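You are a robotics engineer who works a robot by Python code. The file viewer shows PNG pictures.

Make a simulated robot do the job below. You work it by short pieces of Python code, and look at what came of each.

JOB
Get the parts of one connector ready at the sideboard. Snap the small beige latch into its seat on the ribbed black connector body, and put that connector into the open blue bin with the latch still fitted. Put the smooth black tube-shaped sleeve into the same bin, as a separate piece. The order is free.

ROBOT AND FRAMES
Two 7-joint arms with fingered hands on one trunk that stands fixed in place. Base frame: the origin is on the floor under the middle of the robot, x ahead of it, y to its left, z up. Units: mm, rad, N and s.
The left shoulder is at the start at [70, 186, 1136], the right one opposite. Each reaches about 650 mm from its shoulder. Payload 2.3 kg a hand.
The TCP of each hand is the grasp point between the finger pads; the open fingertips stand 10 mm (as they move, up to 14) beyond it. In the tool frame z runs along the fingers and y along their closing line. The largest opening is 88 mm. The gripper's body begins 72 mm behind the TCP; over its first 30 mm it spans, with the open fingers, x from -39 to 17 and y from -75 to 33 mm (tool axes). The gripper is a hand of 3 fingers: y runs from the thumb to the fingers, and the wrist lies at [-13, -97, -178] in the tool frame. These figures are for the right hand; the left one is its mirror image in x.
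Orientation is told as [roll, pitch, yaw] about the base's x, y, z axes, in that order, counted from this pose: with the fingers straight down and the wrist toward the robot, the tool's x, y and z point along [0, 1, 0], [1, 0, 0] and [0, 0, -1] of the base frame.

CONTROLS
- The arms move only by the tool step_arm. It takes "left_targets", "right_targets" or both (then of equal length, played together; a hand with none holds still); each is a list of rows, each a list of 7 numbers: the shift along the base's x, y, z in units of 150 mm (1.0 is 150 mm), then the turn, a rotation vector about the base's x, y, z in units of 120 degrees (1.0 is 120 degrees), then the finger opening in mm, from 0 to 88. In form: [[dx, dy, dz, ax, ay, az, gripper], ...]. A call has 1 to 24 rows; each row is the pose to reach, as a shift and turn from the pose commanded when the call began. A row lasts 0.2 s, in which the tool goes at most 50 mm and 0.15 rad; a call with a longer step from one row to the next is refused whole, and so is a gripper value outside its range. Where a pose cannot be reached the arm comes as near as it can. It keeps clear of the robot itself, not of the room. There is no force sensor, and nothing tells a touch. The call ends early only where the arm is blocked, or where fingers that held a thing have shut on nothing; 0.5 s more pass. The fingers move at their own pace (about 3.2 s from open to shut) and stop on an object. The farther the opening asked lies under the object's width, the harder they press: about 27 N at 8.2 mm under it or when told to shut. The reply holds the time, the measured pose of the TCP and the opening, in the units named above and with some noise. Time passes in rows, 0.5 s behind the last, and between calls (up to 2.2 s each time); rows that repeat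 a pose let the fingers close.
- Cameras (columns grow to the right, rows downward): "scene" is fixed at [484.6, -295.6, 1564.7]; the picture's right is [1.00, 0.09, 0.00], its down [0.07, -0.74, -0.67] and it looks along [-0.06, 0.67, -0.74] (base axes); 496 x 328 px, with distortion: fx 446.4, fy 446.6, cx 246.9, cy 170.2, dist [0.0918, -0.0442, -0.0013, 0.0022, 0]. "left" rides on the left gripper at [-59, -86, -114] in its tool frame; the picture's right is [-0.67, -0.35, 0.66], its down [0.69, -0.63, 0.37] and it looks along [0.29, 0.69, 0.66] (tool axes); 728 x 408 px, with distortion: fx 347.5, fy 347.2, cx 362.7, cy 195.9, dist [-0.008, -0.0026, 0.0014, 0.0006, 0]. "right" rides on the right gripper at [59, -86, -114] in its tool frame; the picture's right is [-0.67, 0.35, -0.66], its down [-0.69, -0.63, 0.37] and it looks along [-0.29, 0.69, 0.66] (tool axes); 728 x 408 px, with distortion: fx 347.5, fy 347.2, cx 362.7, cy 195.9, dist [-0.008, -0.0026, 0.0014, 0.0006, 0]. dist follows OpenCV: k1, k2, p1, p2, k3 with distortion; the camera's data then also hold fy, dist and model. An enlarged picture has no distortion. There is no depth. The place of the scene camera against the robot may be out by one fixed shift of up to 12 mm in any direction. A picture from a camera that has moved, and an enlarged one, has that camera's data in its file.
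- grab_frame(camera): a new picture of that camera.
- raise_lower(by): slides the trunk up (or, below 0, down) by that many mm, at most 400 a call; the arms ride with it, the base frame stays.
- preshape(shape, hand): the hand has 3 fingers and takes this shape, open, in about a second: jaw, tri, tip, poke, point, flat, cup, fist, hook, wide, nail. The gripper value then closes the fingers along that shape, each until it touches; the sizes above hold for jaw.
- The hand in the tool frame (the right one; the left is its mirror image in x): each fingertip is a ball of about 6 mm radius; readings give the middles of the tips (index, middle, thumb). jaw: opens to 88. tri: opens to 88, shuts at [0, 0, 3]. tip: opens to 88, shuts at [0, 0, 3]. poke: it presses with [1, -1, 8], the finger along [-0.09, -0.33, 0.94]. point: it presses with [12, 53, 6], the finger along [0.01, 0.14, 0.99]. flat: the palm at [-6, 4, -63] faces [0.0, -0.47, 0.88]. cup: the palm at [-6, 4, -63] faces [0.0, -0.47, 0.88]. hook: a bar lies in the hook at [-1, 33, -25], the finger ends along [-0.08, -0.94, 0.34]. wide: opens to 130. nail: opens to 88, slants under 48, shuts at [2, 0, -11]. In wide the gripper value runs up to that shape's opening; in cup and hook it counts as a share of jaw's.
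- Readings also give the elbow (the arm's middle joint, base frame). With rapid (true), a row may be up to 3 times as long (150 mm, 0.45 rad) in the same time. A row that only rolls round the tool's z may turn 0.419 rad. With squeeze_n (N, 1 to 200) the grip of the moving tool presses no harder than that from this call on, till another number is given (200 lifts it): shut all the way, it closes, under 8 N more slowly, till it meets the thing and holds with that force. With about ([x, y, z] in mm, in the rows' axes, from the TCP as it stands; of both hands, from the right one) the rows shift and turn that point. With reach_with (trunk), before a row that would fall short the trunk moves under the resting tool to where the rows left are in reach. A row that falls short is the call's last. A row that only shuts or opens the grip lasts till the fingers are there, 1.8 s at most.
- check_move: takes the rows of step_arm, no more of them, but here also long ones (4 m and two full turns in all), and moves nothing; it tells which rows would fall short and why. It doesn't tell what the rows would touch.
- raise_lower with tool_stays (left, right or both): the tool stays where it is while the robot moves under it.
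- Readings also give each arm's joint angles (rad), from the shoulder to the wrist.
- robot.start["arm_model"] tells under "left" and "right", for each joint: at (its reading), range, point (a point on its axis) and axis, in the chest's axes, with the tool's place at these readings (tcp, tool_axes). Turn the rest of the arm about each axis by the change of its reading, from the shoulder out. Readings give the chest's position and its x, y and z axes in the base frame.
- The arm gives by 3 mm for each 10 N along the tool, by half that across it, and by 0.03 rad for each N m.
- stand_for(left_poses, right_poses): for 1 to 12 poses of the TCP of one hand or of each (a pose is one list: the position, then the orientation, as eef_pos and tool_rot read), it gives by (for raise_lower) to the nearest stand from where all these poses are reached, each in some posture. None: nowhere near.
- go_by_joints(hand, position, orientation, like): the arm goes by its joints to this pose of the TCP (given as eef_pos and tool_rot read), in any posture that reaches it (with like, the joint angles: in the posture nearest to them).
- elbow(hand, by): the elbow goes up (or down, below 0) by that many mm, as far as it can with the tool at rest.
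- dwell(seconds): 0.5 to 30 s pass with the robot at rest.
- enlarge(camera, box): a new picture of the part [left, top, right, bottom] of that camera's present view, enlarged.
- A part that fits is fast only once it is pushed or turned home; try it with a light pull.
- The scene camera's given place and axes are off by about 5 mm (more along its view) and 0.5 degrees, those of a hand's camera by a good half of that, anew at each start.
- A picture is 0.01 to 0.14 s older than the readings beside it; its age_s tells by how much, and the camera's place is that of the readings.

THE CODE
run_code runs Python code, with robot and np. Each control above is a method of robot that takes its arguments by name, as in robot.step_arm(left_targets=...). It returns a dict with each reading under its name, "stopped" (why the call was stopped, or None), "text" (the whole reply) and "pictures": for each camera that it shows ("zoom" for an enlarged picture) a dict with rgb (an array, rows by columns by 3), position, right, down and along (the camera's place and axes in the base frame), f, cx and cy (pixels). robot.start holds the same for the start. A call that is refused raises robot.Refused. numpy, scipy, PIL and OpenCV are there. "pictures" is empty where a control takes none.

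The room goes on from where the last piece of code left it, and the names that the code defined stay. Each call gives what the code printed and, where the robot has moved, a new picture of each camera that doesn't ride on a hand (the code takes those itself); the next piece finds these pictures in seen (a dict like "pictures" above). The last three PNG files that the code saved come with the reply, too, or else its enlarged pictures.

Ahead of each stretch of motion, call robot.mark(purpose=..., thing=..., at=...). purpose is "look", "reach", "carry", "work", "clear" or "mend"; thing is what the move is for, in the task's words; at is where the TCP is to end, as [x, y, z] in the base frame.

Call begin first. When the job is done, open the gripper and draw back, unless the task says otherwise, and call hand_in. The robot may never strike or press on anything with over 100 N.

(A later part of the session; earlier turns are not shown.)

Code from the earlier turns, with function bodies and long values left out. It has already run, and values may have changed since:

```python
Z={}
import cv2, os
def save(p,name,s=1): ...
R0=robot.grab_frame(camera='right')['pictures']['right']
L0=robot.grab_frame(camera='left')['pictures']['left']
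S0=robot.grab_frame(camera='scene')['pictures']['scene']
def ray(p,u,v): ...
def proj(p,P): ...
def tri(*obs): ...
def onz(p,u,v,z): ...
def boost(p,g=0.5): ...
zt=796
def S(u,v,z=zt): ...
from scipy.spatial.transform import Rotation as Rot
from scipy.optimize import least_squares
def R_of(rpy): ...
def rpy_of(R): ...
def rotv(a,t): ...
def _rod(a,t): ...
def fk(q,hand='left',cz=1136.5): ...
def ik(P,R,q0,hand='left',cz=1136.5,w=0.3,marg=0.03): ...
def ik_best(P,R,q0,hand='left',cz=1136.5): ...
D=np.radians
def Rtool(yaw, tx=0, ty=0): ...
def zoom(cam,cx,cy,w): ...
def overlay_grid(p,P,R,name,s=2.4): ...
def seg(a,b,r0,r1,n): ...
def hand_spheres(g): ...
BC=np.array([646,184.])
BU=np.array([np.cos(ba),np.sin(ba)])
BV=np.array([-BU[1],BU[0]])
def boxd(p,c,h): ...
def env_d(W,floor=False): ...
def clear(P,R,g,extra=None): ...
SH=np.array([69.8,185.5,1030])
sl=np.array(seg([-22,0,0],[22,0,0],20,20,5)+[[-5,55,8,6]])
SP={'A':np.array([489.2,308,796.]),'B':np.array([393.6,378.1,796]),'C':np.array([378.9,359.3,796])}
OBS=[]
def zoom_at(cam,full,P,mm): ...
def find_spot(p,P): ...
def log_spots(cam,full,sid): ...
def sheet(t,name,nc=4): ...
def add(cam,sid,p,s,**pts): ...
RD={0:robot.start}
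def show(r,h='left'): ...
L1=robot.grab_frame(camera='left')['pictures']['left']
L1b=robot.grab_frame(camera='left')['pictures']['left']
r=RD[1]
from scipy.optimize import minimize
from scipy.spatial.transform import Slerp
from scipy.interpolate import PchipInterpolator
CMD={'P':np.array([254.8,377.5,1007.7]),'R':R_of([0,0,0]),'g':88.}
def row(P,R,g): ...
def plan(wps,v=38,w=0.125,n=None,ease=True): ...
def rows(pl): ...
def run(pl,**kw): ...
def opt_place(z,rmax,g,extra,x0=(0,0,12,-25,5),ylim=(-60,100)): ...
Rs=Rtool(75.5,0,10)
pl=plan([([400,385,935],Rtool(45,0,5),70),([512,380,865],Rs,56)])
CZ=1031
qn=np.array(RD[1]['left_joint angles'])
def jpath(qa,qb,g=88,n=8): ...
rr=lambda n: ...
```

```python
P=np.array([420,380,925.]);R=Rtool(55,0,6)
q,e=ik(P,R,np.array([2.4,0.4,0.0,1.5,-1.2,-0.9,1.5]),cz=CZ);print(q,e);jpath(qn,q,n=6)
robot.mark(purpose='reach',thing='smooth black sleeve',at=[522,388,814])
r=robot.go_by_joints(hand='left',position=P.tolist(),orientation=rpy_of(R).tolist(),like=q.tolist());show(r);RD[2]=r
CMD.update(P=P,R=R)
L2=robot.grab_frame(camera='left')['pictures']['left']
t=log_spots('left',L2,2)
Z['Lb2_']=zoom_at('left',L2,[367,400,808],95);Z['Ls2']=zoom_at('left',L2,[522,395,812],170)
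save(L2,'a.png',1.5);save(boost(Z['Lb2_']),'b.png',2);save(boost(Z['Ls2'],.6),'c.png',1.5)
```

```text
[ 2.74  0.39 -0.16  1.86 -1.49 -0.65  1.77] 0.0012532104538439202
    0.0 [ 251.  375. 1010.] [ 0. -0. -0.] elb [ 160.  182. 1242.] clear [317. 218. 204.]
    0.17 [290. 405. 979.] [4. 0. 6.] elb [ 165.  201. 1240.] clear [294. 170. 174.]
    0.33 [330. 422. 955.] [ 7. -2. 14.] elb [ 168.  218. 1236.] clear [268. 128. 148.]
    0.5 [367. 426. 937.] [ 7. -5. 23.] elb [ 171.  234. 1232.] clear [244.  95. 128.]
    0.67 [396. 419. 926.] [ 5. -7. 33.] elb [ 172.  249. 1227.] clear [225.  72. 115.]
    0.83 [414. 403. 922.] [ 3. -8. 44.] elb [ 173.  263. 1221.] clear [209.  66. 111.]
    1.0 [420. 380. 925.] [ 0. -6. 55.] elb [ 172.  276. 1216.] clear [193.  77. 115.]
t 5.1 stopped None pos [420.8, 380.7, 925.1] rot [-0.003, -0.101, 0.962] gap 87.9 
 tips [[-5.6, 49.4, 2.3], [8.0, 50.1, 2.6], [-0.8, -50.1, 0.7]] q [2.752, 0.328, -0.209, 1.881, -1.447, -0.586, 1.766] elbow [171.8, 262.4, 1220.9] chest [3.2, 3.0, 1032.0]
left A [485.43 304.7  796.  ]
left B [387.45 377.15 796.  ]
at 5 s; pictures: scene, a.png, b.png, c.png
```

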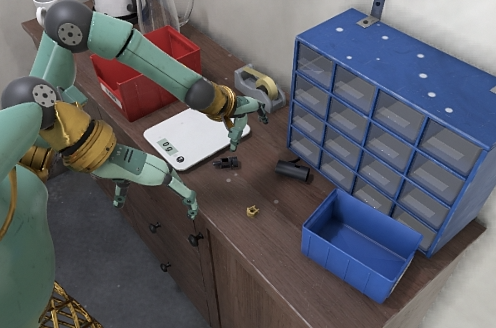

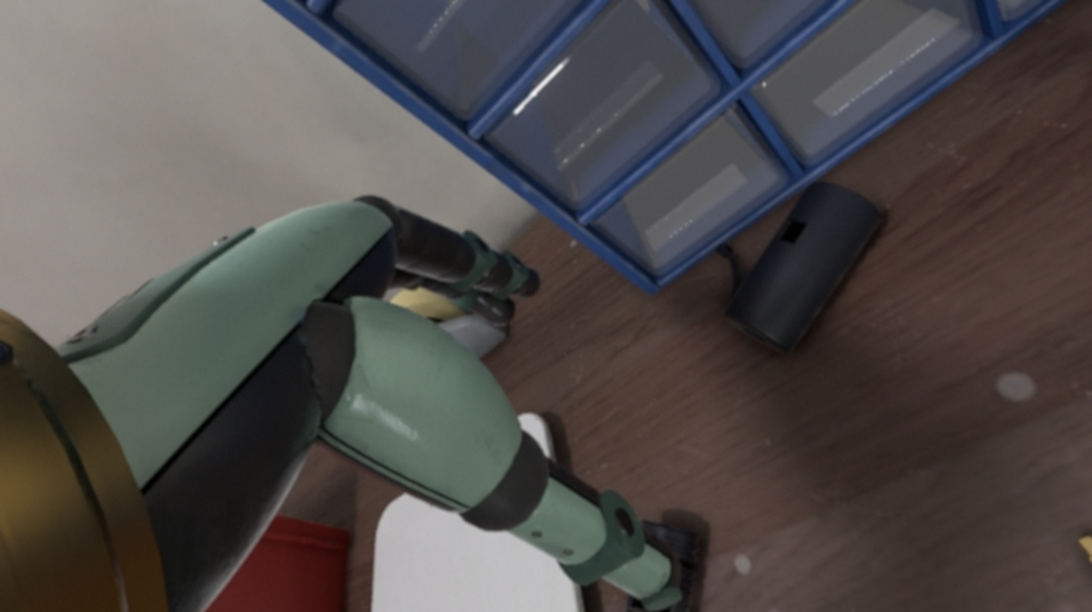

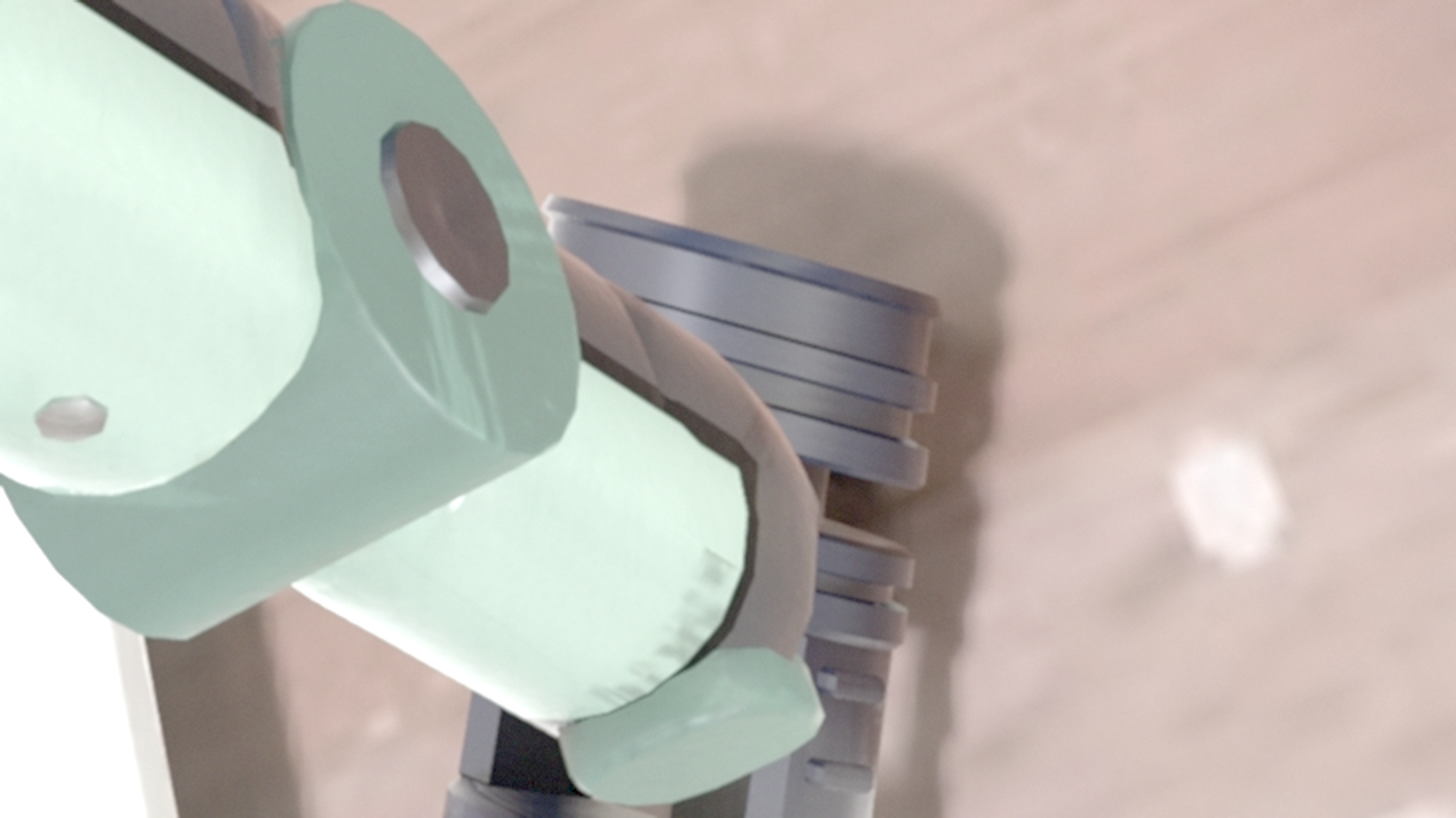

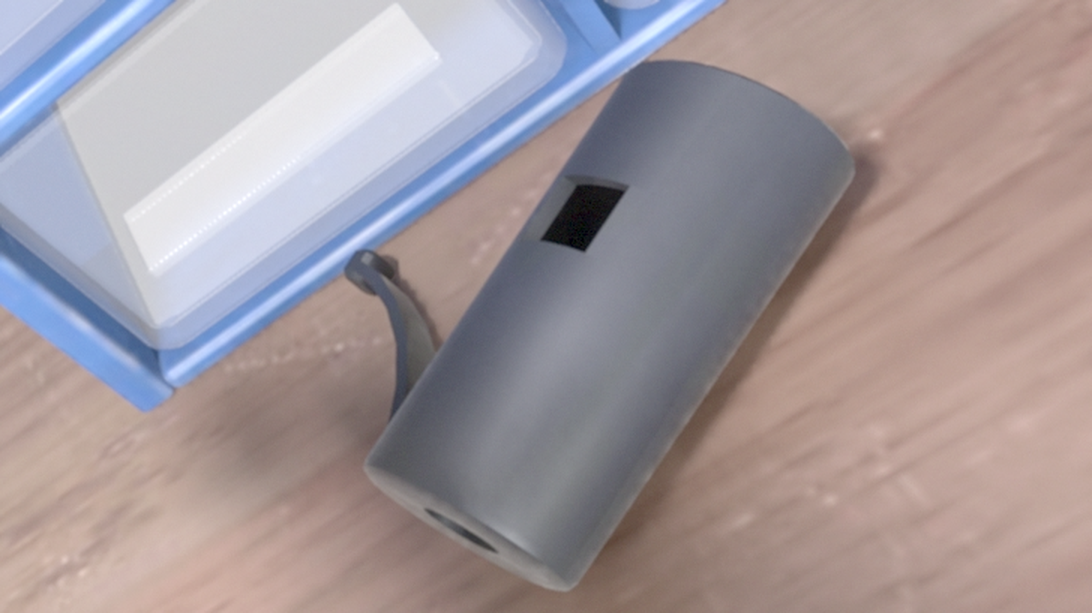

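```python
add('left',2,Z['Ls2'],1.5,wCN=(584,251),wON=(629,186),wOF=(565,176),sEnd=(461,529),cab=(146,411),strap=(369,272))
add('left',0,Z['Ls'],1.3,wCN=(446,196),wON=(433,153),wOF=(390,187),sEnd=(538,405),strap=(308,405))
add('right',0,Z['Rs'],1.3,wCN=(442,235),wON=(521,231),wOF=(480,178),sEnd=(116,309),strap=(199,68))
add('scene',0,Z['Ss'],1.8,wOF=(573,215),wON=(549,276),strap=(543,114))
add('scene',0,S0,2.5,cab=(719,368));add('left',0,L0,1.5,cab=(598,342))
add('left',1,Z['Ll1'],2,capL=(698,488),endL=(440,498),endR=(487,147),inL=(497,426),inR=(524,194),lowL=(801,601),botL=(842,646))
add('left',1,Z['Lb1'],2,nRi=(678,190),nRo=(697,163),fRi=(513,406),fRo=(492,431),barb=(998,633))
add('left',0,Z['Lb2'],1.8,nRi=(655,241),nRo=(674,217),fRi=(501,432),fRo=(482,456),barb=(972,654))
add('scene',0,Z['Sb'],2.4,fRi=(666,228),nRi=(692,436),nRo=(696,464))
def cam_corr(p,m,s):
    A=np.array([p['right'],p['down'],p['along']]).T
    u,_,vt=np.linalg.svd(A);A=u@vt
    pos=np.array(p['position'])+A@m[:3]+s[:3]
    A=Rot.from_rotvec(s[3:]).as_matrix()@A@Rot.from_rotvec(m[3:]).as_matrix()
    q=dict(p);q.update(position=pos,right=A[:,0],down=A[:,1],along=A[:,2]);return q
BA={}
def bundle(verbose=True):
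    names=sorted({o[0] for o in OBS});names=[n for n in names if len({(o[1],o[2]) for o in OBS if o[0]==n})>1]
    obs=[o for o in OBS if o[0] in names]
    sids=sorted({(o[1],o[2]) for o in obs if o[1]!='scene'});cams=['scene','left','right']
    X0=[BA['X'][n] if n in BA.get('X',{}) else tri(*[o[3:] for o in obs if o[0]==n])[0] for n in names]
    sm={'scene':np.r_[[8]*3,[.008]*3],'left':np.r_[[2.2]*3,[.004]*3],'right':np.r_[[2.2]*3,[.004]*3]};ss=np.r_[[.9]*3,[.0025]*3]
    grp={}
    for o in obs:
        p=o[3];d=ray(p,o[4],o[5])[1];A=np.array([p['right'],p['down'],p['along']]).T;c=np.linalg.solve(A,d)
        sig=(0.12 if 'dist' not in p else 0.8)/(446 if o[1]=='scene' else 347)*(4 if o[0] in('strap','cab') else 1)
        grp.setdefault((o[1],o[2]),[p,[],[],[]]);g=grp[(o[1],o[2])];g[1].append(names.index(o[0]));g[2].append(c[:2]/c[2]);g[3].append(sig)
    flat=[i for i,n in enumerate(names) if n in SP or n.startswith('T_')]
    def unpack(x):
        M={c:x[6*i:6*i+6]*sm[c] for i,c in enumerate(cams)};k=18
        Sx={s:x[k+6*i:k+6*i+6]*ss for i,s in enumerate(sids)};k+=6*len(sids)
        return M,Sx,x[k],x[k+1:].reshape(-1,3)
    def f(x):
        M,Sx,z,X=unpack(x);out=[x[:18+6*len(sids)],(X[flat,2]-z)/.03]
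        for key,(p,ii,uv,sg) in grp.items():
            q=cam_corr(p,M[key[0]],Sx.get(key,np.zeros(6)));d=(X[ii]-q['position'])@np.array([q['right'],q['down'],q['along']]).T
            sg=np.hypot(sg,0.08/d[:,2])
            out.append(((d[:,:2]/d[:,2:]-np.array(uv))/sg[:,None]).ravel())
        return np.concatenate(out)
    s=least_squares(f,np.r_[np.zeros(18+6*len(sids)),796,np.ravel(X0)],loss='soft_l1',f_scale=2.5)
    M,Sx,z,X=unpack(s.x);BA.update(M=M,S=Sx,z=z,X=dict(zip(names,X)))
    sd=np.sqrt(np.diag(np.linalg.inv(s.jac.T@s.jac)))
    print('rms',np.sqrt(np.mean(s.fun**2)).round(2),'max',abs(s.fun).max().round(1),'z',z.round(2),'+-',sd[18+6*len(sids)].round(2))
    for c in cams: print(c,M[c][:3],M[c][3:]*1000)
    print('left sd',(sd[6:12]*sm['left'])[:3])
    if verbose:
        for k in sids: print(k,Sx[k][:3],Sx[k][3:]*1000)
        for n in names:
            if not n.startswith('T_'): print(n,BA['X'][n])
def cc(p,cam,sid=0): return cam_corr(p,BA['M'][cam],BA['S'].get((cam,sid),np.zeros(6)))
bundle()
X=BA['X']
for a,b in [('capL','capR'),('endL','endR'),('inL','inR'),('capL','botL'),('nRi','fRi'),('nRo','fRo')]: print(a,b,np.linalg.norm(X[a]-X[b]).round(2),X[a]-X[b])
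p=cc(Z['Ss'],'scene');print(onz(p,681/1.8,366/1.8,X['sEnd'][2]),onz(p,198/1.8,237/1.8,X['sEnd'][2]))
```

```text
rms 0.5 max 3.9 z 804.66 +- 2.63
scene [-1.39  2.41  0.8 ] [ 4.76 -5.53  4.79]
left [-1.38 -0.99 -0.25] [ 0.51  1.05 -0.56]
right [-0.67  1.39  0.56] [ 0.4   1.89 -1.86]
left sd [1.72 1.48 1.4 ]
('left', 0) [ 0.54 -0.04  0.43] [-1.07 -0.42  0.99]
('left', 1) [-0.5   0.13 -0.53] [ 0.05  2.05 -0.11]
('left', 2) [0.1  0.04 0.34] [ 1.59 -0.31 -0.96]
('right', 0) [-0.24 -0.13 -0.31] [-1.12  0.15  0.45]
('right', 1) [0.12 0.02 0.09] [ 0.21 -0.55 -0.13]
A [484.09 304.52 804.66]
B [389.   374.95 804.66]
C [374.59 356.48 804.66]
barb [335.01 391.97 815.91]
botL [424.17 273.42 804.86]
cab [500.49 470.9  807.33]
capL [424.75 273.89 817.57]
capR [440.97 257.57 817.63]
endL [435.39 280.03 815.79]
endR [447.18 268.24 815.97]
fRi [367.46 408.5  822.03]
fRo [366.78 410.62 822.49]
inL [435.9  276.51 815.95]
inR [443.74 268.78 816.03]
lowL [424.38 273.53 808.48]
lowR [440.59 257.08 808.71]
nRi [371.19 390.33 822.42]
nRo [371.74 388.13 822.39]
sEnd [482.18 392.69 821.5 ]
strap [530.5  431.67 809.96]
wCN [519.88 378.66 838.18]
wOF [533.44 386.23 836.32]
wON [530.53 375.61 837.61]
capL capR 23.01 [-16.22  16.32  -0.07]
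endL endR 16.67 [-11.79  11.79  -0.18]
inL inR 11.02 [-7.85  7.73 -0.07]
capL botL 12.73 [ 0.58  0.46 12.71]
nRi fRi 18.55 [  3.73 -18.17   0.39]
nRo fRo 23.03 [  4.96 -22.49  -0.1 ]
[550.29 373.39 821.5 ] [481.45 392.19 821.5 ]
at 5 s; pictures: none, as the robot has not moved
```

```python
def update_env():
    global zt,BC,BU,BV,CAB,ZR
    zt=BA['z'];X=BA['X']
    for k in SP: SP[k]=X[k].copy()
    p=cc(Z['bin'],'scene');r0=cc(R0,'right',0);l0=cc(L0,'left',0)
    zs=[tri((p,238/2.4,268/2.4),(r0,303/1.5,201/1.5),(l0,760/1.5,60/1.5)),tri((p,444/2.4,31/2.4),(r0,268/1.5,91/1.5),(l0,643/1.5,114/1.5))]
    ZR=np.mean([z[0][2] for z in zs])
    rim=np.array([onz(p,u/2.4,v/2.4,ZR) for u,v in [(232,266),(444,28),(980,318),(790,607)]])
    BC=rim.mean(0)[:2];u=(rim[2]+rim[3]-rim[0]-rim[1])[:2];BU=u/np.linalg.norm(u);BV=np.array([-BU[1],BU[0]]);CAB=X['cab'][:2]
    print('rim z',zs,'BC',BC,'ang',np.degrees(np.arctan2(BU[1],BU[0])),'size',np.linalg.norm(u)/2,np.linalg.norm(rim[1]-rim[0]))
def env_d(W):
    b=np.c_[(W[:,:2]-BC)@BU,(W[:,:2]-BC)@BV,W[:,2]-ZR+45]
    d=np.min([boxd(b,[-85.5,0,0],[3,58,45]),boxd(b,[-81,0,30],[7,58,6]),boxd(b,[84,0,0],[4,58,45]),boxd(b,[0,55,0],[88,3,45]),boxd(b,[0,-55,0],[88,3,45])],0)
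    c=np.c_[(W[:,:2]-CAB)@[.7071,-.7071],(W[:,:2]-CAB)@[.7071,.7071],W[:,2]]
    return d,boxd(c,[196,90,950],[198,90,150])
update_env()
Rs=Rtool(74.7,0,10)
Pg=np.array([516.5,383.2,821.5])-2*Rs[:,2]
Pp=Pg-42*Rs[:,2]
pl=plan([(Pp+[-12,-4,22],Rs,62),(Pp,Rs,52)],v=25)
print([np.round(clear(P,R,88)) for P,R,g in pl],np.round(clear(Pg,Rs,52)))
print(robot.check_move(left_targets=rows(pl+[(Pg,Rs,52)]))['text'])
```

```text
rim z [(array([535.3, 183.9, 890.7]), [0.2, 0.6, 0.7]), (array([597.4, 276.9, 894. ]), [0.7, 1.5, 0.8])] BC [640.05 183.55] ang -33.01777580155784 size 177.14006645166342 116.73576798769537
[array([172.,  56., 104.]), array([145.,  42.,  96.]), array([120.,  30.,  85.]), array([96., 20., 71.]), array([75., 10., 54.]), array([64.,  5., 43.])] [29. 10.  4.]
every row is in reach
left fingertips at the last pose, as now bent (base frame): [[534.0, 428.0, 830.0], [521.0, 433.0, 829.0], [503.0, 336.0, 814.0]]
at 5 s; pictures: scene
```

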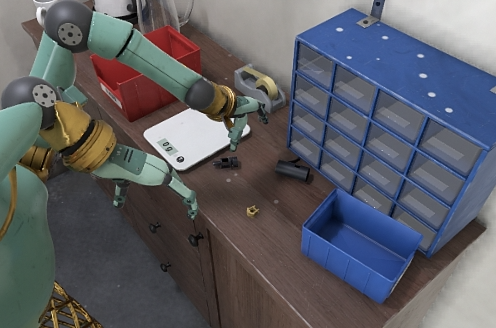

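```python
Rs=Rtool(74.7,0,12)
Pg=np.array([516.5,383.2,821.5])-2*Rs[:,2]
Pp=Pg-42*Rs[:,2]
robot.mark(purpose='reach',thing='smooth black sleeve',at=Pg.round().tolist())
pl=plan([(Pp+[-16,-5,22],Rs,52),(Pp,Rs,52)],n=8)
r=run(pl);sid=max(RD)
L3=robot.grab_frame(camera='left')['pictures']['left']
t=log_spots('left',L3,sid)
Z['Ls3']=zoom_at('left',L3,[518,392,820],150)
Z['Ss3']=zoom_at('scene',S0,[515,385,860],260)
save(L3,'a.png',1.5);save(boost(Z['Ls3'],.6),'b.png',2);save(Z['Ss3'],'c.png',2)
```

```text
t 7.2 stopped None pos [514.5, 373.5, 862.8] rot [0.001, -0.207, 1.304] gap 49.5 
 tips [[-4.6, 30.2, 2.2], [9.3, 30.1, 3.5], [0.1, -29.4, 2.8]] q [2.086, 0.157, -0.04, 1.121, -1.134, -0.908, 1.862] elbow [278.2, 225.7, 1123.6] chest [4.2, 2.6, 1031.9]
 sid 3 cmd [514.09 374.38 864.54] err [ 0.41 -0.88 -1.74] [-0.0021, 0.0016, 0.0004]
at 7 s; pictures: scene, a.png, b.png, c.png
```

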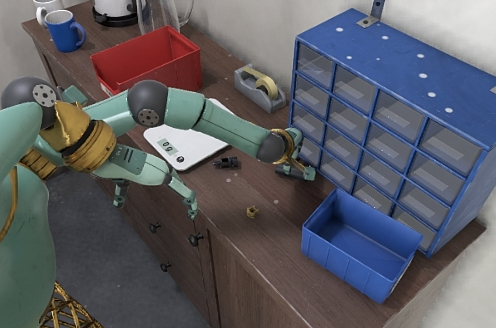

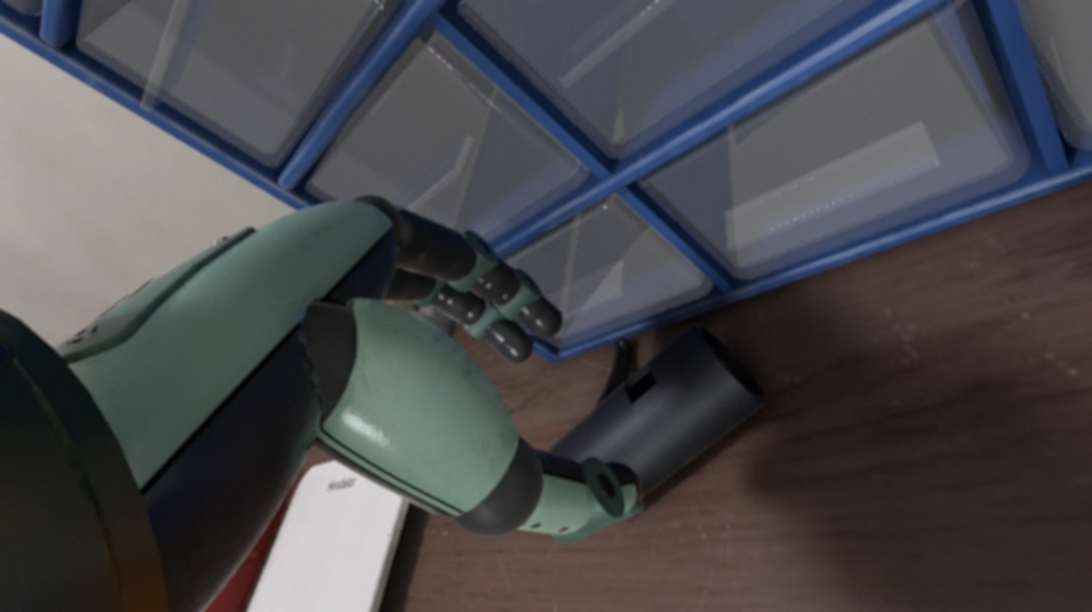

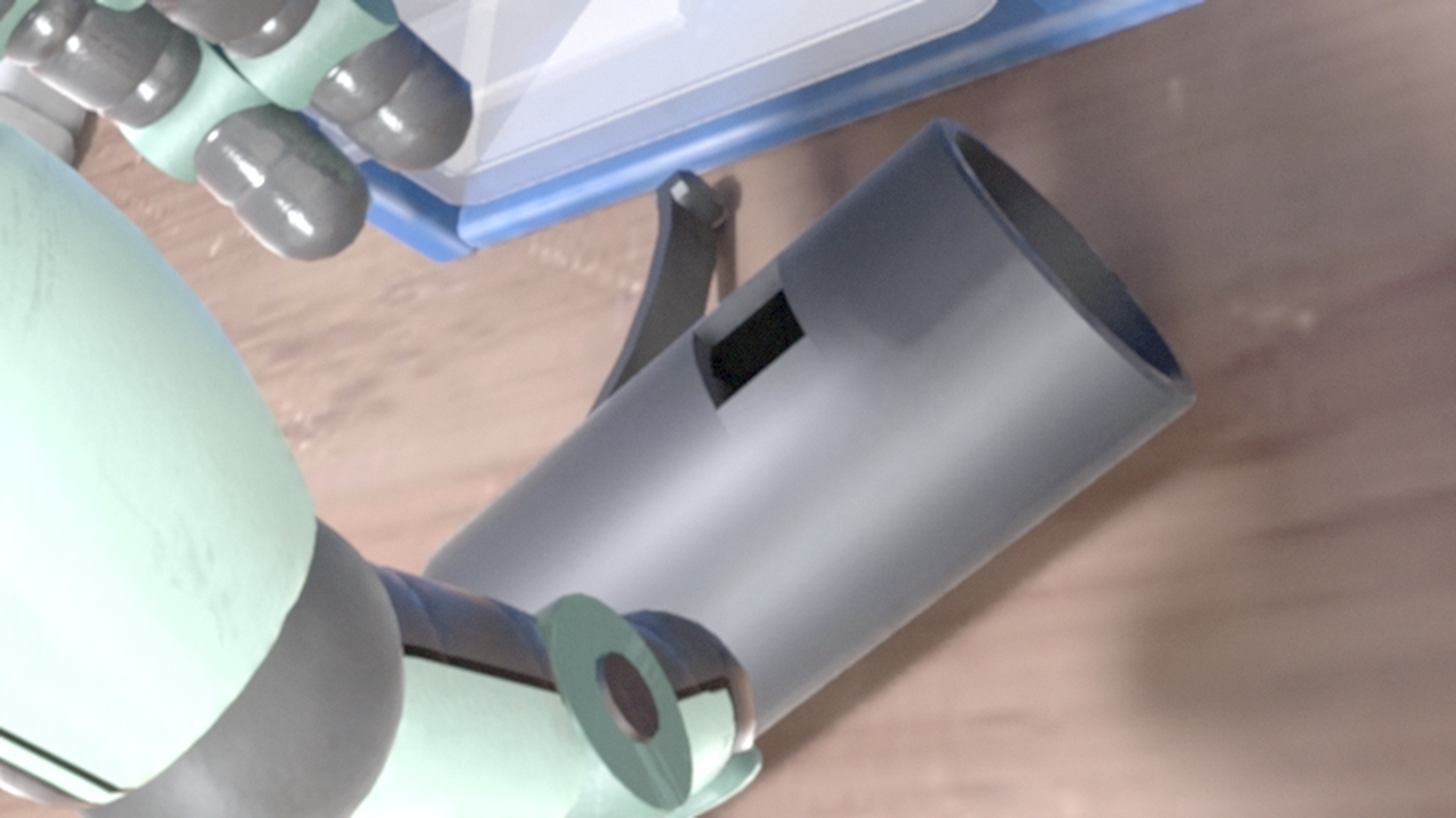

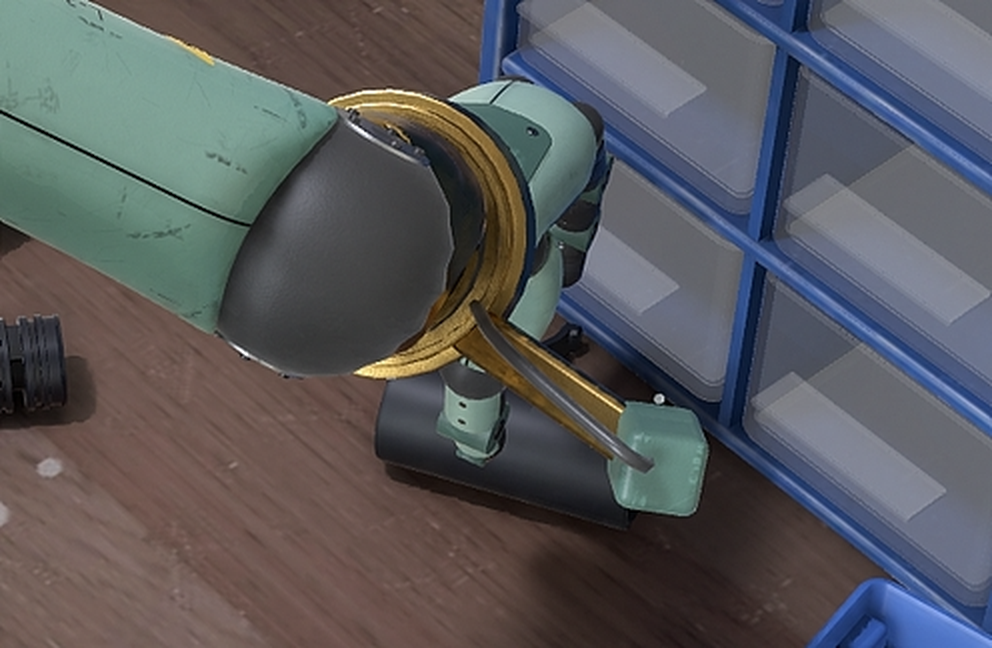

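```python
add('left',3,Z['Ls3'],2,wCN=(730,428),wON=(819,357),wOF=(778,260),cab=(441,262),strap=(697,203))
bundle()
FULL={0:L0,1:L1,2:L2,3:L3}
def mounts():
    ps=[];As=[]
    for s,p in FULL.items():
        r=RD[s];R=R_of(r['left_tool_rot']);ps.append(R.T@(p['position']-r['left_eef_pos']));As.append(R.T@np.array([p['right'],p['down'],p['along']]).T)
    return np.array(ps),np.array(As)
ps,As=mounts();print(ps);print(np.round(As.reshape(-1,9),4).tolist())
r=RD[3];R=R_of(r['left_tool_rot']);tips=np.array(r['left_fingertips'])@R.T+r['left_eef_pos']
p=cc(Z['Ls3'],'left',3)
print(proj(Z['Ls3'],tips)*2,proj(cam_corr(Z['Ls3'],BA['M']['left'],np.zeros(6)),tips)*2, 'px/mm',2*p['f']/170)
X=BA['X'];print('open end',onz(p,1067/2,258/2,X['sEnd'][2]))
```

```text
rms 1.07 max 12.2 z 805.48 +- 2.46
scene [-2.85  4.    1.42] [ 5.76 -2.46  5.89]
left [-0.97 -2.9   0.91] [0.93 1.27 1.95]
right [-0.38  1.43  1.63] [-0.27  3.24  0.34]
left sd [1.7  1.54 1.38]
('left', 0) [ 0.67 -0.11  0.53] [-0.9  -1.45  0.41]
('left', 1) [-0.35  0.16 -0.2 ] [ 0.27  0.99 -0.48]
('left', 2) [-0.26 -1.99  0.76] [ 1.42 -1.16 -1.69]
('left', 3) [-0.02  2.48 -0.72] [-2.38  1.51  0.97]
('right', 0) [-0.21 -0.19 -0.45] [-0.92  0.14 -0.28]
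('right', 1) [0.22 0.   0.14] [ 0.2  -0.94 -0.32]
A [485.56 303.11 805.48]
B [390.88 373.64 805.48]
C [376.43 355.23 805.48]
barb [337.07 390.74 816.64]
botL [425.63 272.23 805.65]
cab [503.08 470.52 806.98]
capL [426.21 272.67 818.32]
capR [442.35 256.34 818.38]
endL [436.86 278.77 816.56]
endR [448.58 266.98 816.73]
fRi [369.45 407.13 822.86]
fRo [368.8  409.26 823.29]
inL [437.35 275.26 816.71]
inR [445.16 267.52 816.78]
lowL [425.86 272.33 809.24]
lowR [441.98 255.86 809.47]
nRi [373.12 388.98 823.24]
nRo [373.66 386.79 823.21]
sEnd [483.9  391.05 822.33]
strap [532.91 430.52 810.17]
wCN [521.65 377.06 838.51]
wOF [535.05 384.47 837.51]
wON [531.82 373.64 838.62]
[[ -59.44  -85.38 -114.22]
 [ -59.24  -84.08 -115.92]
 [ -58.75  -86.55 -115.44]
 [ -58.33  -85.92 -116.5 ]]
[[-0.6701, 0.6855, 0.2846, -0.3501, -0.63, 0.6932, 0.6545, 0.365, 0.6622], [-0.6721, 0.6839, 0.2838, -0.3483, -0.6302, 0.6939, 0.6535, 0.3676, 0.6618], [-0.6696, 0.6864, 0.2839, -0.3497, -0.6285, 0.6948, 0.6552, 0.3661, 0.6608], [-0.6687, 0.6872, 0.2838, -0.35, -0.6278, 0.6951, 0.6559, 0.3654, 0.6604]]
[[420.59  94.91]
 [333.62 196.79]
 [672.76 677.94]] [[428.79 127.89]
 [341.29 229.65]
 [686.99 723.76]] px/mm 10.852941176470589
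open end [551.63 372.17 822.33]
at 7 s; pictures: none, as the robot has not moved
```

```python
OBS[:]=[o for o in OBS if not (o[0] in('wCN','wON') and (o[1],o[2]) in(('left',3),('scene',0)))]
add('left',3,Z['Ls3'],2,wCN=(718,409),wON=(805,334));add('scene',0,Z['Ss'],1.8,wCN=(471,243),wON=(549,263))
MP=np.array([-59,-85.8,-114.4]);u_,_,vt=np.linalg.svd(As.mean(0));MA=u_@vt
def tool_prior(sid):
    r=RD[sid];p=FULL[sid];R1=R_of(r['left_tool_rot']);R2=np.array([p['right'],p['down'],p['along']]).T@MA.T
    R=Rot.from_matrix([R1,R2]).mean().as_matrix()
    return 0.6*np.array(r['left_eef_pos'])+0.4*(p['position']-R@MP),R
def tool_true(sid,s=None):
    P,R=TP[sid] if sid in TP else tool_prior(sid)
    if s is None: s=BA['S'].get(('left',sid),np.zeros(6))
    return P+s[:3],Rot.from_rotvec(s[3:]).as_matrix()@R
def lcam(p,P,R,m=None):
    if m is None: m=BA['M']['left']
    A=R@MA@Rot.from_rotvec(m[3:]).as_matrix();q=dict(p);q.update(position=P+R@(MP+MA@m[:3]),right=A[:,0],down=A[:,1],along=A[:,2]);return q
def cc(p,cam,sid=0):
    if cam=='left': return lcam(p,*tool_true(sid))
    return cam_corr(p,BA['M'][cam],BA['S'].get((cam,sid),np.zeros(6)))
def nrm(p,u,v):
    d=ray(p,u,v)[1];c=np.linalg.solve(np.array([p['right'],p['down'],p['along']]).T,d);return c[:2]/c[2]
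TIPS=[]  # (cam, sid, tool point, normalized uv, picture)
def addtip(cam,sid,p,s,i,u,v,csid=0): TIPS.append((cam,sid,np.array(RD[sid]['left_fingertips'][i]),nrm(p,(u+.5)/s-.5,(v+.5)/s-.5),p,csid))
addtip('left',3,Z['Ls3'],2,0,414,112);addtip('left',3,Z['Ls3'],2,1,311,203)
TP={}
def bundle(verbose=True):
    names=sorted({o[0] for o in OBS});names=[n for n in names if len({(o[1],o[2]) for o in OBS if o[0]==n})>1]
    obs=[o for o in OBS if o[0] in names]
    sids=sorted({(o[1],o[2]) for o in obs if o[1]!='scene'}|{('left',t[1]) for t in TIPS});cams=['scene','left','right']
    for c,s in sids:
        if c=='left': TP[s]=tool_prior(s)
    X0=[BA['X'][n] if n in BA.get('X',{}) else tri(*[o[3:] for o in obs if o[0]==n])[0] for n in names]
    sm={'scene':np.r_[[8]*3,[.008]*3],'left':np.r_[[2.2]*3,[.004]*3],'right':np.r_[[2.2]*3,[.004]*3]};ss=np.r_[[.6]*3,[.002]*3]
    grp={}
    for o in obs:
        p=o[3]
        sig=(0.14 if 'dist' not in p else 0.8)/(446 if o[1]=='scene' else 347)*(4 if o[0] in('strap','cab') else 1)
        grp.setdefault((o[1],o[2]),[p,[],[],[]]);g=grp[(o[1],o[2])];g[1].append(names.index(o[0]));g[2].append(nrm(p,o[4],o[5]));g[3].append(sig)
    flat=[i for i,n in enumerate(names) if n in SP or n.startswith('T_')]
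    def unpack(x):
        M={c:x[6*i:6*i+6]*sm[c] for i,c in enumerate(cams)};k=18
        Sx={s:x[k+6*i:k+6*i+6]*ss for i,s in enumerate(sids)};k+=6*len(sids)
        return M,Sx,x[k],x[k+1:].reshape(-1,3)
    def f(x,rep=False):
        M,Sx,z,X=unpack(x);out=[x[:18+6*len(sids)],(X[flat,2]-z)/.03]
        def cam(p,key): return lcam(p,*tool_true(key[1],Sx[key]),M['left']) if key[0]=='left' else cam_corr(p,M[key[0]],Sx.get(key,np.zeros(6)))
        for key,(p,ii,uv,sg) in grp.items():
            q=cam(p,key);d=(X[ii]-q['position'])@np.array([q['right'],q['down'],q['along']]).T
            sg=np.hypot(sg,0.08/d[:,2]);e=(d[:,:2]/d[:,2:]-np.array(uv))/sg[:,None];out.append(e.ravel())
            if rep:
                for i,ee in zip(ii,e):
                    if abs(ee).max()>3: print('  off',key,names[i],ee)
        for c,sid,tp,uv,p,csid in TIPS:
            P,R=tool_true(sid,Sx[('left',sid)]);q=cam(p,(c,sid if c=='left' else csid));d=(P+R@tp-q['position'])@np.array([q['right'],q['down'],q['along']]).T
            out.append((d[:2]-uv*d[2])/.35)
            if rep: print('  tip',c,sid,out[-1]*.35)
        return np.concatenate(out)
    s=least_squares(f,np.r_[np.zeros(18+6*len(sids)),805,np.ravel(X0)],loss='soft_l1',f_scale=2.5)
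    f(s.x,True)
    M,Sx,z,X=unpack(s.x);BA.update(M=M,S=Sx,z=z,X=dict(zip(names,X)))
    sd=np.sqrt(np.diag(np.linalg.inv(s.jac.T@s.jac)))
    print('rms',np.sqrt(np.mean(s.fun**2)).round(2),'max',abs(s.fun).max().round(1),'z',z.round(2),'+-',sd[18+6*len(sids)].round(2))
    for c in cams: print(c,M[c][:3],M[c][3:]*1000)
    print('left sd',(sd[6:12]*sm['left'])[:3])
    if verbose:
        for k in sids: print(k,Sx[k][:3],Sx[k][3:]*1000)
        print({n:BA['X'][n].round(1).tolist() for n in names if not n.startswith('T_')})
bundle()
X=BA['X'];p=cc(Z['Ls3'],'left',3);oe=onz(p,1067/2,258/2,X['sEnd'][2]);print('open end',oe,'mid',(oe+X['sEnd'])/2)
```

```text
tip left 3 [-0.73 -0.54]
  tip left 3 [0.71 0.53]
rms 0.44 max 2.1 z 801.66 +- 0.86
scene [ 1.13  2.69 -1.11] [ 2.91 -6.86  7.32]
left [-0.9  -1.31  0.32] [ 0.24  2.08 -1.13]
right [-0.22  1.92  0.72] [-0.11  2.93 -3.1 ]
left sd [0.57 0.51 1.15]
('left', 0) [0.23 0.06 0.23] [-0.32 -0.03  0.89]
('left', 1) [-0.32  0.11 -0.4 ] [0.03 1.29 0.52]
('left', 2) [ 0.26 -0.28 -0.06] [ 0.11 -0.21 -1.46]
('left', 3) [-0.12  0.22  0.33] [ 0.68  0.08 -0.14]
('right', 0) [-0.13 -0.07 -0.13] [-0.94  0.19  0.45]
('right', 1) [ 0.08 -0.03  0.04] [-0.04 -0.44 -0.23]
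{'A': [485.5, 304.2, 801.7], 'B': [389.9, 375.0, 801.7], 'C': [375.5, 356.4, 801.7], 'barb': [335.7, 392.2, 812.9], 'botL': [425.3, 272.9, 801.9], 'cab': [502.1, 471.7, 803.6], 'capL': [425.8, 273.4, 814.7], 'capR': [442.1, 257.0, 814.8], 'endL': [436.5, 279.6, 812.9], 'endR': [448.4, 267.7, 813.1], 'fRi': [368.4, 408.8, 818.9], 'fRo': [367.6, 410.9, 819.6], 'inL': [437.0, 276.0, 813.1], 'inR': [444.9, 268.3, 813.2], 'lowL': [425.5, 273.0, 805.6], 'lowR': [441.7, 256.5, 805.9], 'nRi': [372.2, 390.5, 819.4], 'nRo': [372.7, 388.3, 819.3], 'sEnd': [483.5, 392.8, 818.6], 'strap': [532.6, 432.5, 805.9], 'wCN': [521.3, 378.6, 835.5], 'wOF': [535.2, 386.5, 833.2], 'wON': [531.8, 375.5, 835.6]}
open end [551.49 371.72 818.65] mid [517.51 382.26 818.65]
at 7 s; pictures: none, as the robot has not moved
```

```python
update_env()
Rs=Rtool(73.8,0,12)
Pg=np.array([517.5,382.3,818.6])-1.8*Rs[:,2]
robot.mark(purpose='reach',thing='smooth black sleeve',at=Pg.round().tolist())
pl=plan([(Pg,Rs,52)],n=4)+[(Pg,Rs,0)]
r=run(pl,squeeze_n=12);sid=max(RD)
def look():
    sid=max(RD);FULL[sid]=robot.grab_frame(camera='left')['pictures']['left'];return FULL[sid]
L=look();save(boost(L,.7),'a.png',1.5)
```

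```text
rim z [(array([537. , 183. , 888.3]), [0.3, 0.6, 0.6]), (array([599.4, 276.5, 891.4]), [0.5, 1.3, 0.8])] BC [642.01 182.4 ] ang -33.112982199798246 size 177.78880982167334 116.89119514764624
t 10.7 stopped None pos [517.0, 382.0, 819.9] rot [0.002, -0.206, 1.292] gap 27.8 
 tips [[-5.6, 18.0, 3.0], [9.2, 18.5, 3.4], [0.0, -22.2, 2.0]] q [1.937, 0.185, -0.03, 1.042, -1.192, -0.853, 1.927] elbow [289.4, 228.1, 1088.1] chest [5.2, 1.2, 1031.9]
 sid 4 cmd [517.4  381.94 820.36] err [-0.4   0.06 -0.46] [-0.0028, 0.0028, 0.0044]
at 11 s; pictures: scene, a.png
```

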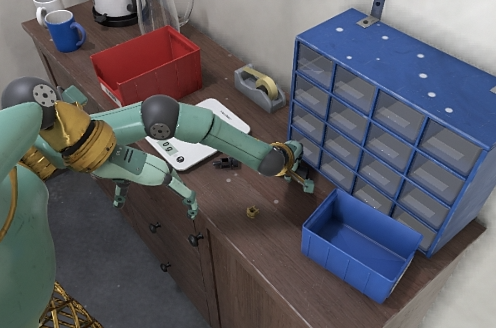

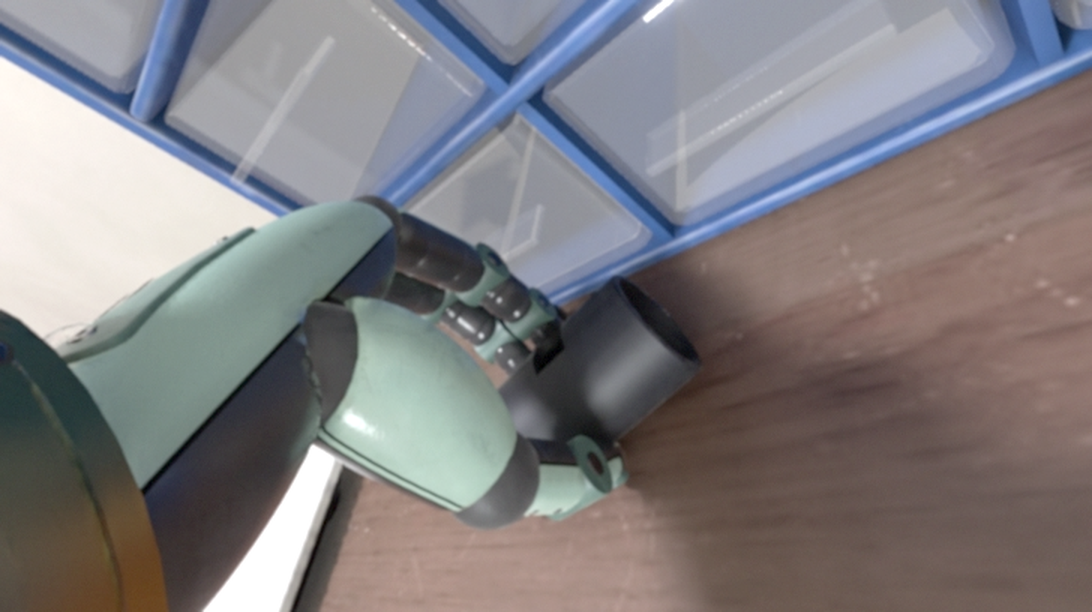

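```python
z=zoom('left',395,245,260);Z['Ls4']=z
def draw(p,polys,s=2,g=.6,cols=None):
    im=cv2.resize(boost(p,g) if g else p['rgb'],None,fx=s,fy=s,interpolation=cv2.INTER_CUBIC).copy()
    for i,pl_ in enumerate(polys):
        uv=((proj(p,pl_)+.5)*s-.5)*16
        cv2.polylines(im,[uv.astype(np.int32)],False,(cols[i] if cols else (255,0,0)),1,cv2.LINE_AA,4)
    return im
def circ(c,ax,r,n=40):
    ax=np.array(ax,float);ax/=np.linalg.norm(ax);e1=np.cross(ax,[0.01,0.02,1]);e1/=np.linalg.norm(e1);e2=np.cross(ax,e1)
    t=np.linspace(0,2*np.pi,n);return np.array(c)+r*(np.outer(np.cos(t),e1)+np.outer(np.sin(t),e2))
p=cc(z,'left',4);P,R=tool_true(4);tips=np.array(RD[4]['left_fingertips'])@R.T+P
ax=oe-X['sEnd']
save(draw(p,[circ(oe,ax,16.8),circ(X['sEnd'],ax,16.8),np.array([X['wCN'],X['wON'],X['wOF']])]+[circ(t,t-p['position'],5.5) for t in tips]),'a.png')
sl=np.array(seg([-22,0,2],[22,0,2],20,20,5)+[[-1,49,4,6]])
def opt_place(z,rmax,g,extra,x0=(5,0,14,-25,5),txmax=40):
    def PR(x): return np.r_[BC+x[3]*BU+x[4]*BV,z],Rtool(*x[:3])
    def f(x):
        P,R=PR(x);r=np.linalg.norm(P+R@[13,-97,-178]-SH)
        return -min(clear(P,R,g,extra)[:2])+3*max(0,r-rmax)+3*max(0,abs(x[3])-60,abs(x[4])-40,abs(x[1])-txmax)
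    rs=[minimize(f,np.array(x0)+np.random.randn(5)*6,method='Nelder-Mead',options=dict(maxfev=700)) for _ in range(5)]
    b=min(rs,key=lambda s:s.fun);return b.x,-b.fun,PR(b.x)
for zz in (824,828,834):
    x,c,(P,R)=opt_place(zz,421,42,sl,txmax=8);s=np.vstack([hand_spheres(42),sl]);d=env_d(s[:,:3]@R.T+P)[0]-s[:,3]
    print(zz,x,round(c,1),P,[s[i].round().tolist() for i in np.argsort(d)[:4]])
```

```text
824 [  5.81  -2.82  17.18 -16.96   7.37] 4.1 [631.83 197.84 824.  ] [[-9.0, -34.0, -72.0, 15.0], [-9.0, -35.0, -85.0, 15.0], [25.0, -36.0, -101.0, 15.0], [25.0, -22.0, -94.0, 15.0]]
828 [  4.89  -0.62  17.48 -17.03   9.04] 5.3 [632.69 199.27 828.  ] [[-9.0, -34.0, -72.0, 15.0], [-9.0, -35.0, -85.0, 15.0], [22.0, 0.0, 2.0, 20.0], [11.0, 43.0, -36.0, 9.0]]
834 [-2.05 -1.61 20.94 -8.13  5.72] 7.1 [638.33 191.64 834.  ] [[-9.0, -34.0, -72.0, 15.0], [22.0, 0.0, 2.0, 20.0], [-9.0, -35.0, -85.0, 15.0], [-8.0, -34.0, -60.0, 14.0]]
at 11 s; pictures: a.png
```

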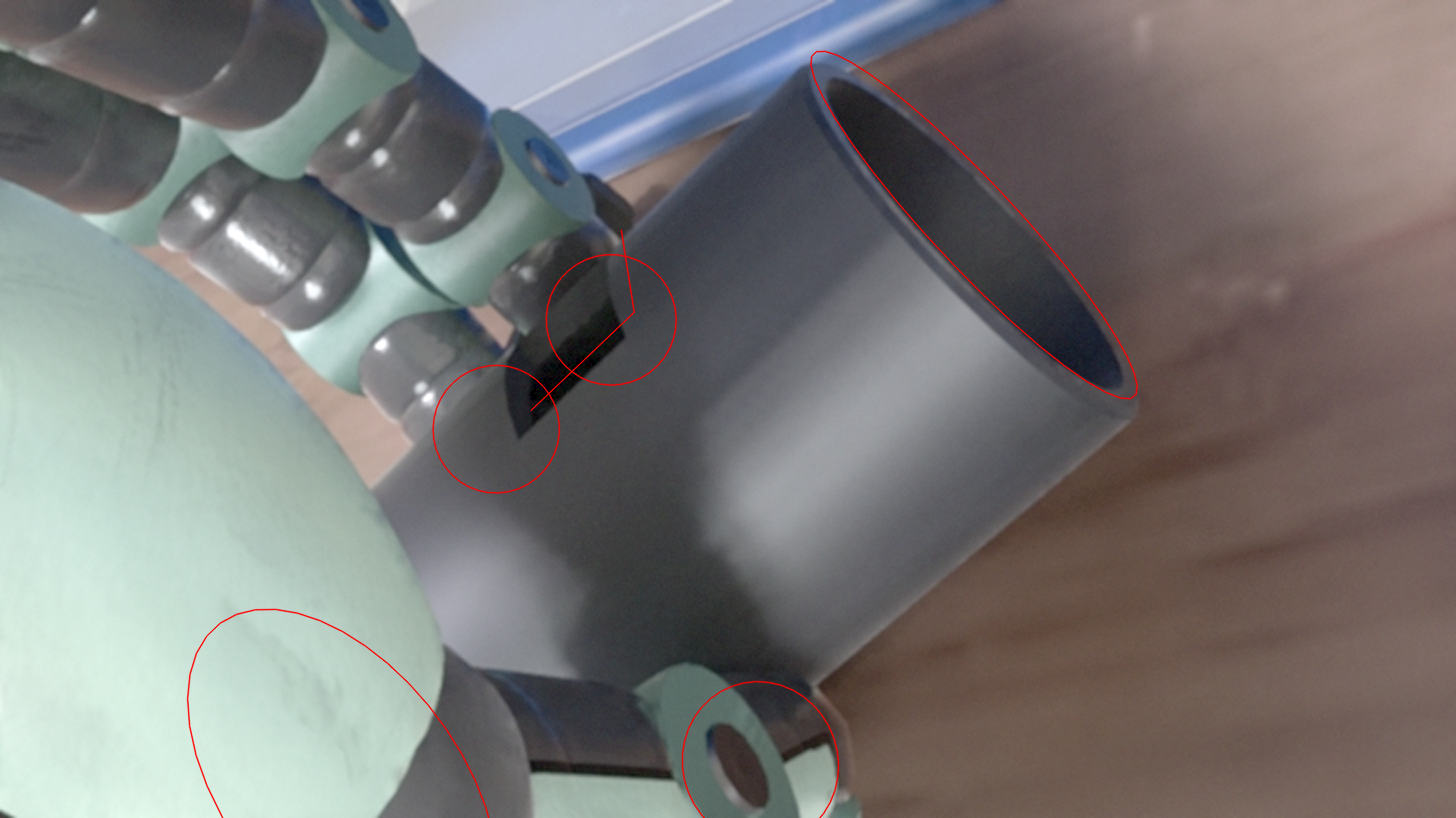

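```python
Rb=Rtool(5.5,-1.5,17.3);Pb=np.array([632,198.5,826.])
pl=plan([([506,362,875],Rtool(68,0,13),0),([535,290,935],Rtool(42,0,15),0),([600,220,938],Rtool(14,-1,17),0),([626,199,918],Rb,0)],v=32)
print([np.round(clear(P,R,34,sl)).tolist() for P,R,g in pl])
dn=[(np.array([626,199,918.])*(1-t)+Pb*t,Rb,0) for t in np.linspace(.2,1,5)]
print([np.round(clear(P,R,34,sl)).tolist() for P,R,g in dn])
txt=robot.check_move(left_targets=rows(pl+dn))['text'];print(txt)
if txt.startswith('every row') and min(min(clear(P,R,34,sl)[:2]) for P,R,g in pl)>1:
    robot.mark(purpose='carry',thing='smooth black sleeve',at=Pb.tolist())
    r=run(pl);L=look();save(boost(L,.8),'a.png',1.7)
    Z['bin5']=zoom('scene',350,225,200);save(Z['bin5'],'b.png',2.2)
```

```text
[[41.0, 9.0, 13.0], [66.0, 20.0, 42.0], [77.0, 28.0, 64.0], [62.0, 36.0, 85.0], [50.0, 43.0, 102.0], [40.0, 50.0, 111.0], [30.0, 55.0, 112.0], [26.0, 58.0, 113.0], [26.0, 60.0, 114.0], [26.0, 62.0, 114.0], [27.0, 63.0, 104.0], [19.0, 63.0, 94.0]]
[[10.0, 62.0, 75.0], [8.0, 61.0, 57.0], [8.0, 60.0, 39.0], [7.0, 60.0, 20.0], [4.0, 59.0, 2.0]]
every row is in reach
left fingertips at the last pose, as now bent (base frame): [[651.0, 194.0, 829.0], [650.0, 209.0, 828.0], [612.0, 196.0, 817.0]]
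t 14.0 stopped None pos [624.0, 198.1, 917.9] rot [-0.029, -0.301, 0.103] gap 25.3 
 tips [[-5.8, 17.1, 3.7], [8.9, 18.1, 2.6], [-1.3, -21.8, 2.9]] q [2.115, 0.234, 0.367, 1.059, -1.319, -0.318, 1.019] elbow [270.8, 229.7, 1129.5] chest [5.4, 0.8, 1032.1]
 sid 5 cmd [626. 199. 918.] err [-2.  -0.9 -0.1] [-0.0016, 0.0007, -0.0016]
at 14 s; pictures: scene, a.png, b.png
```

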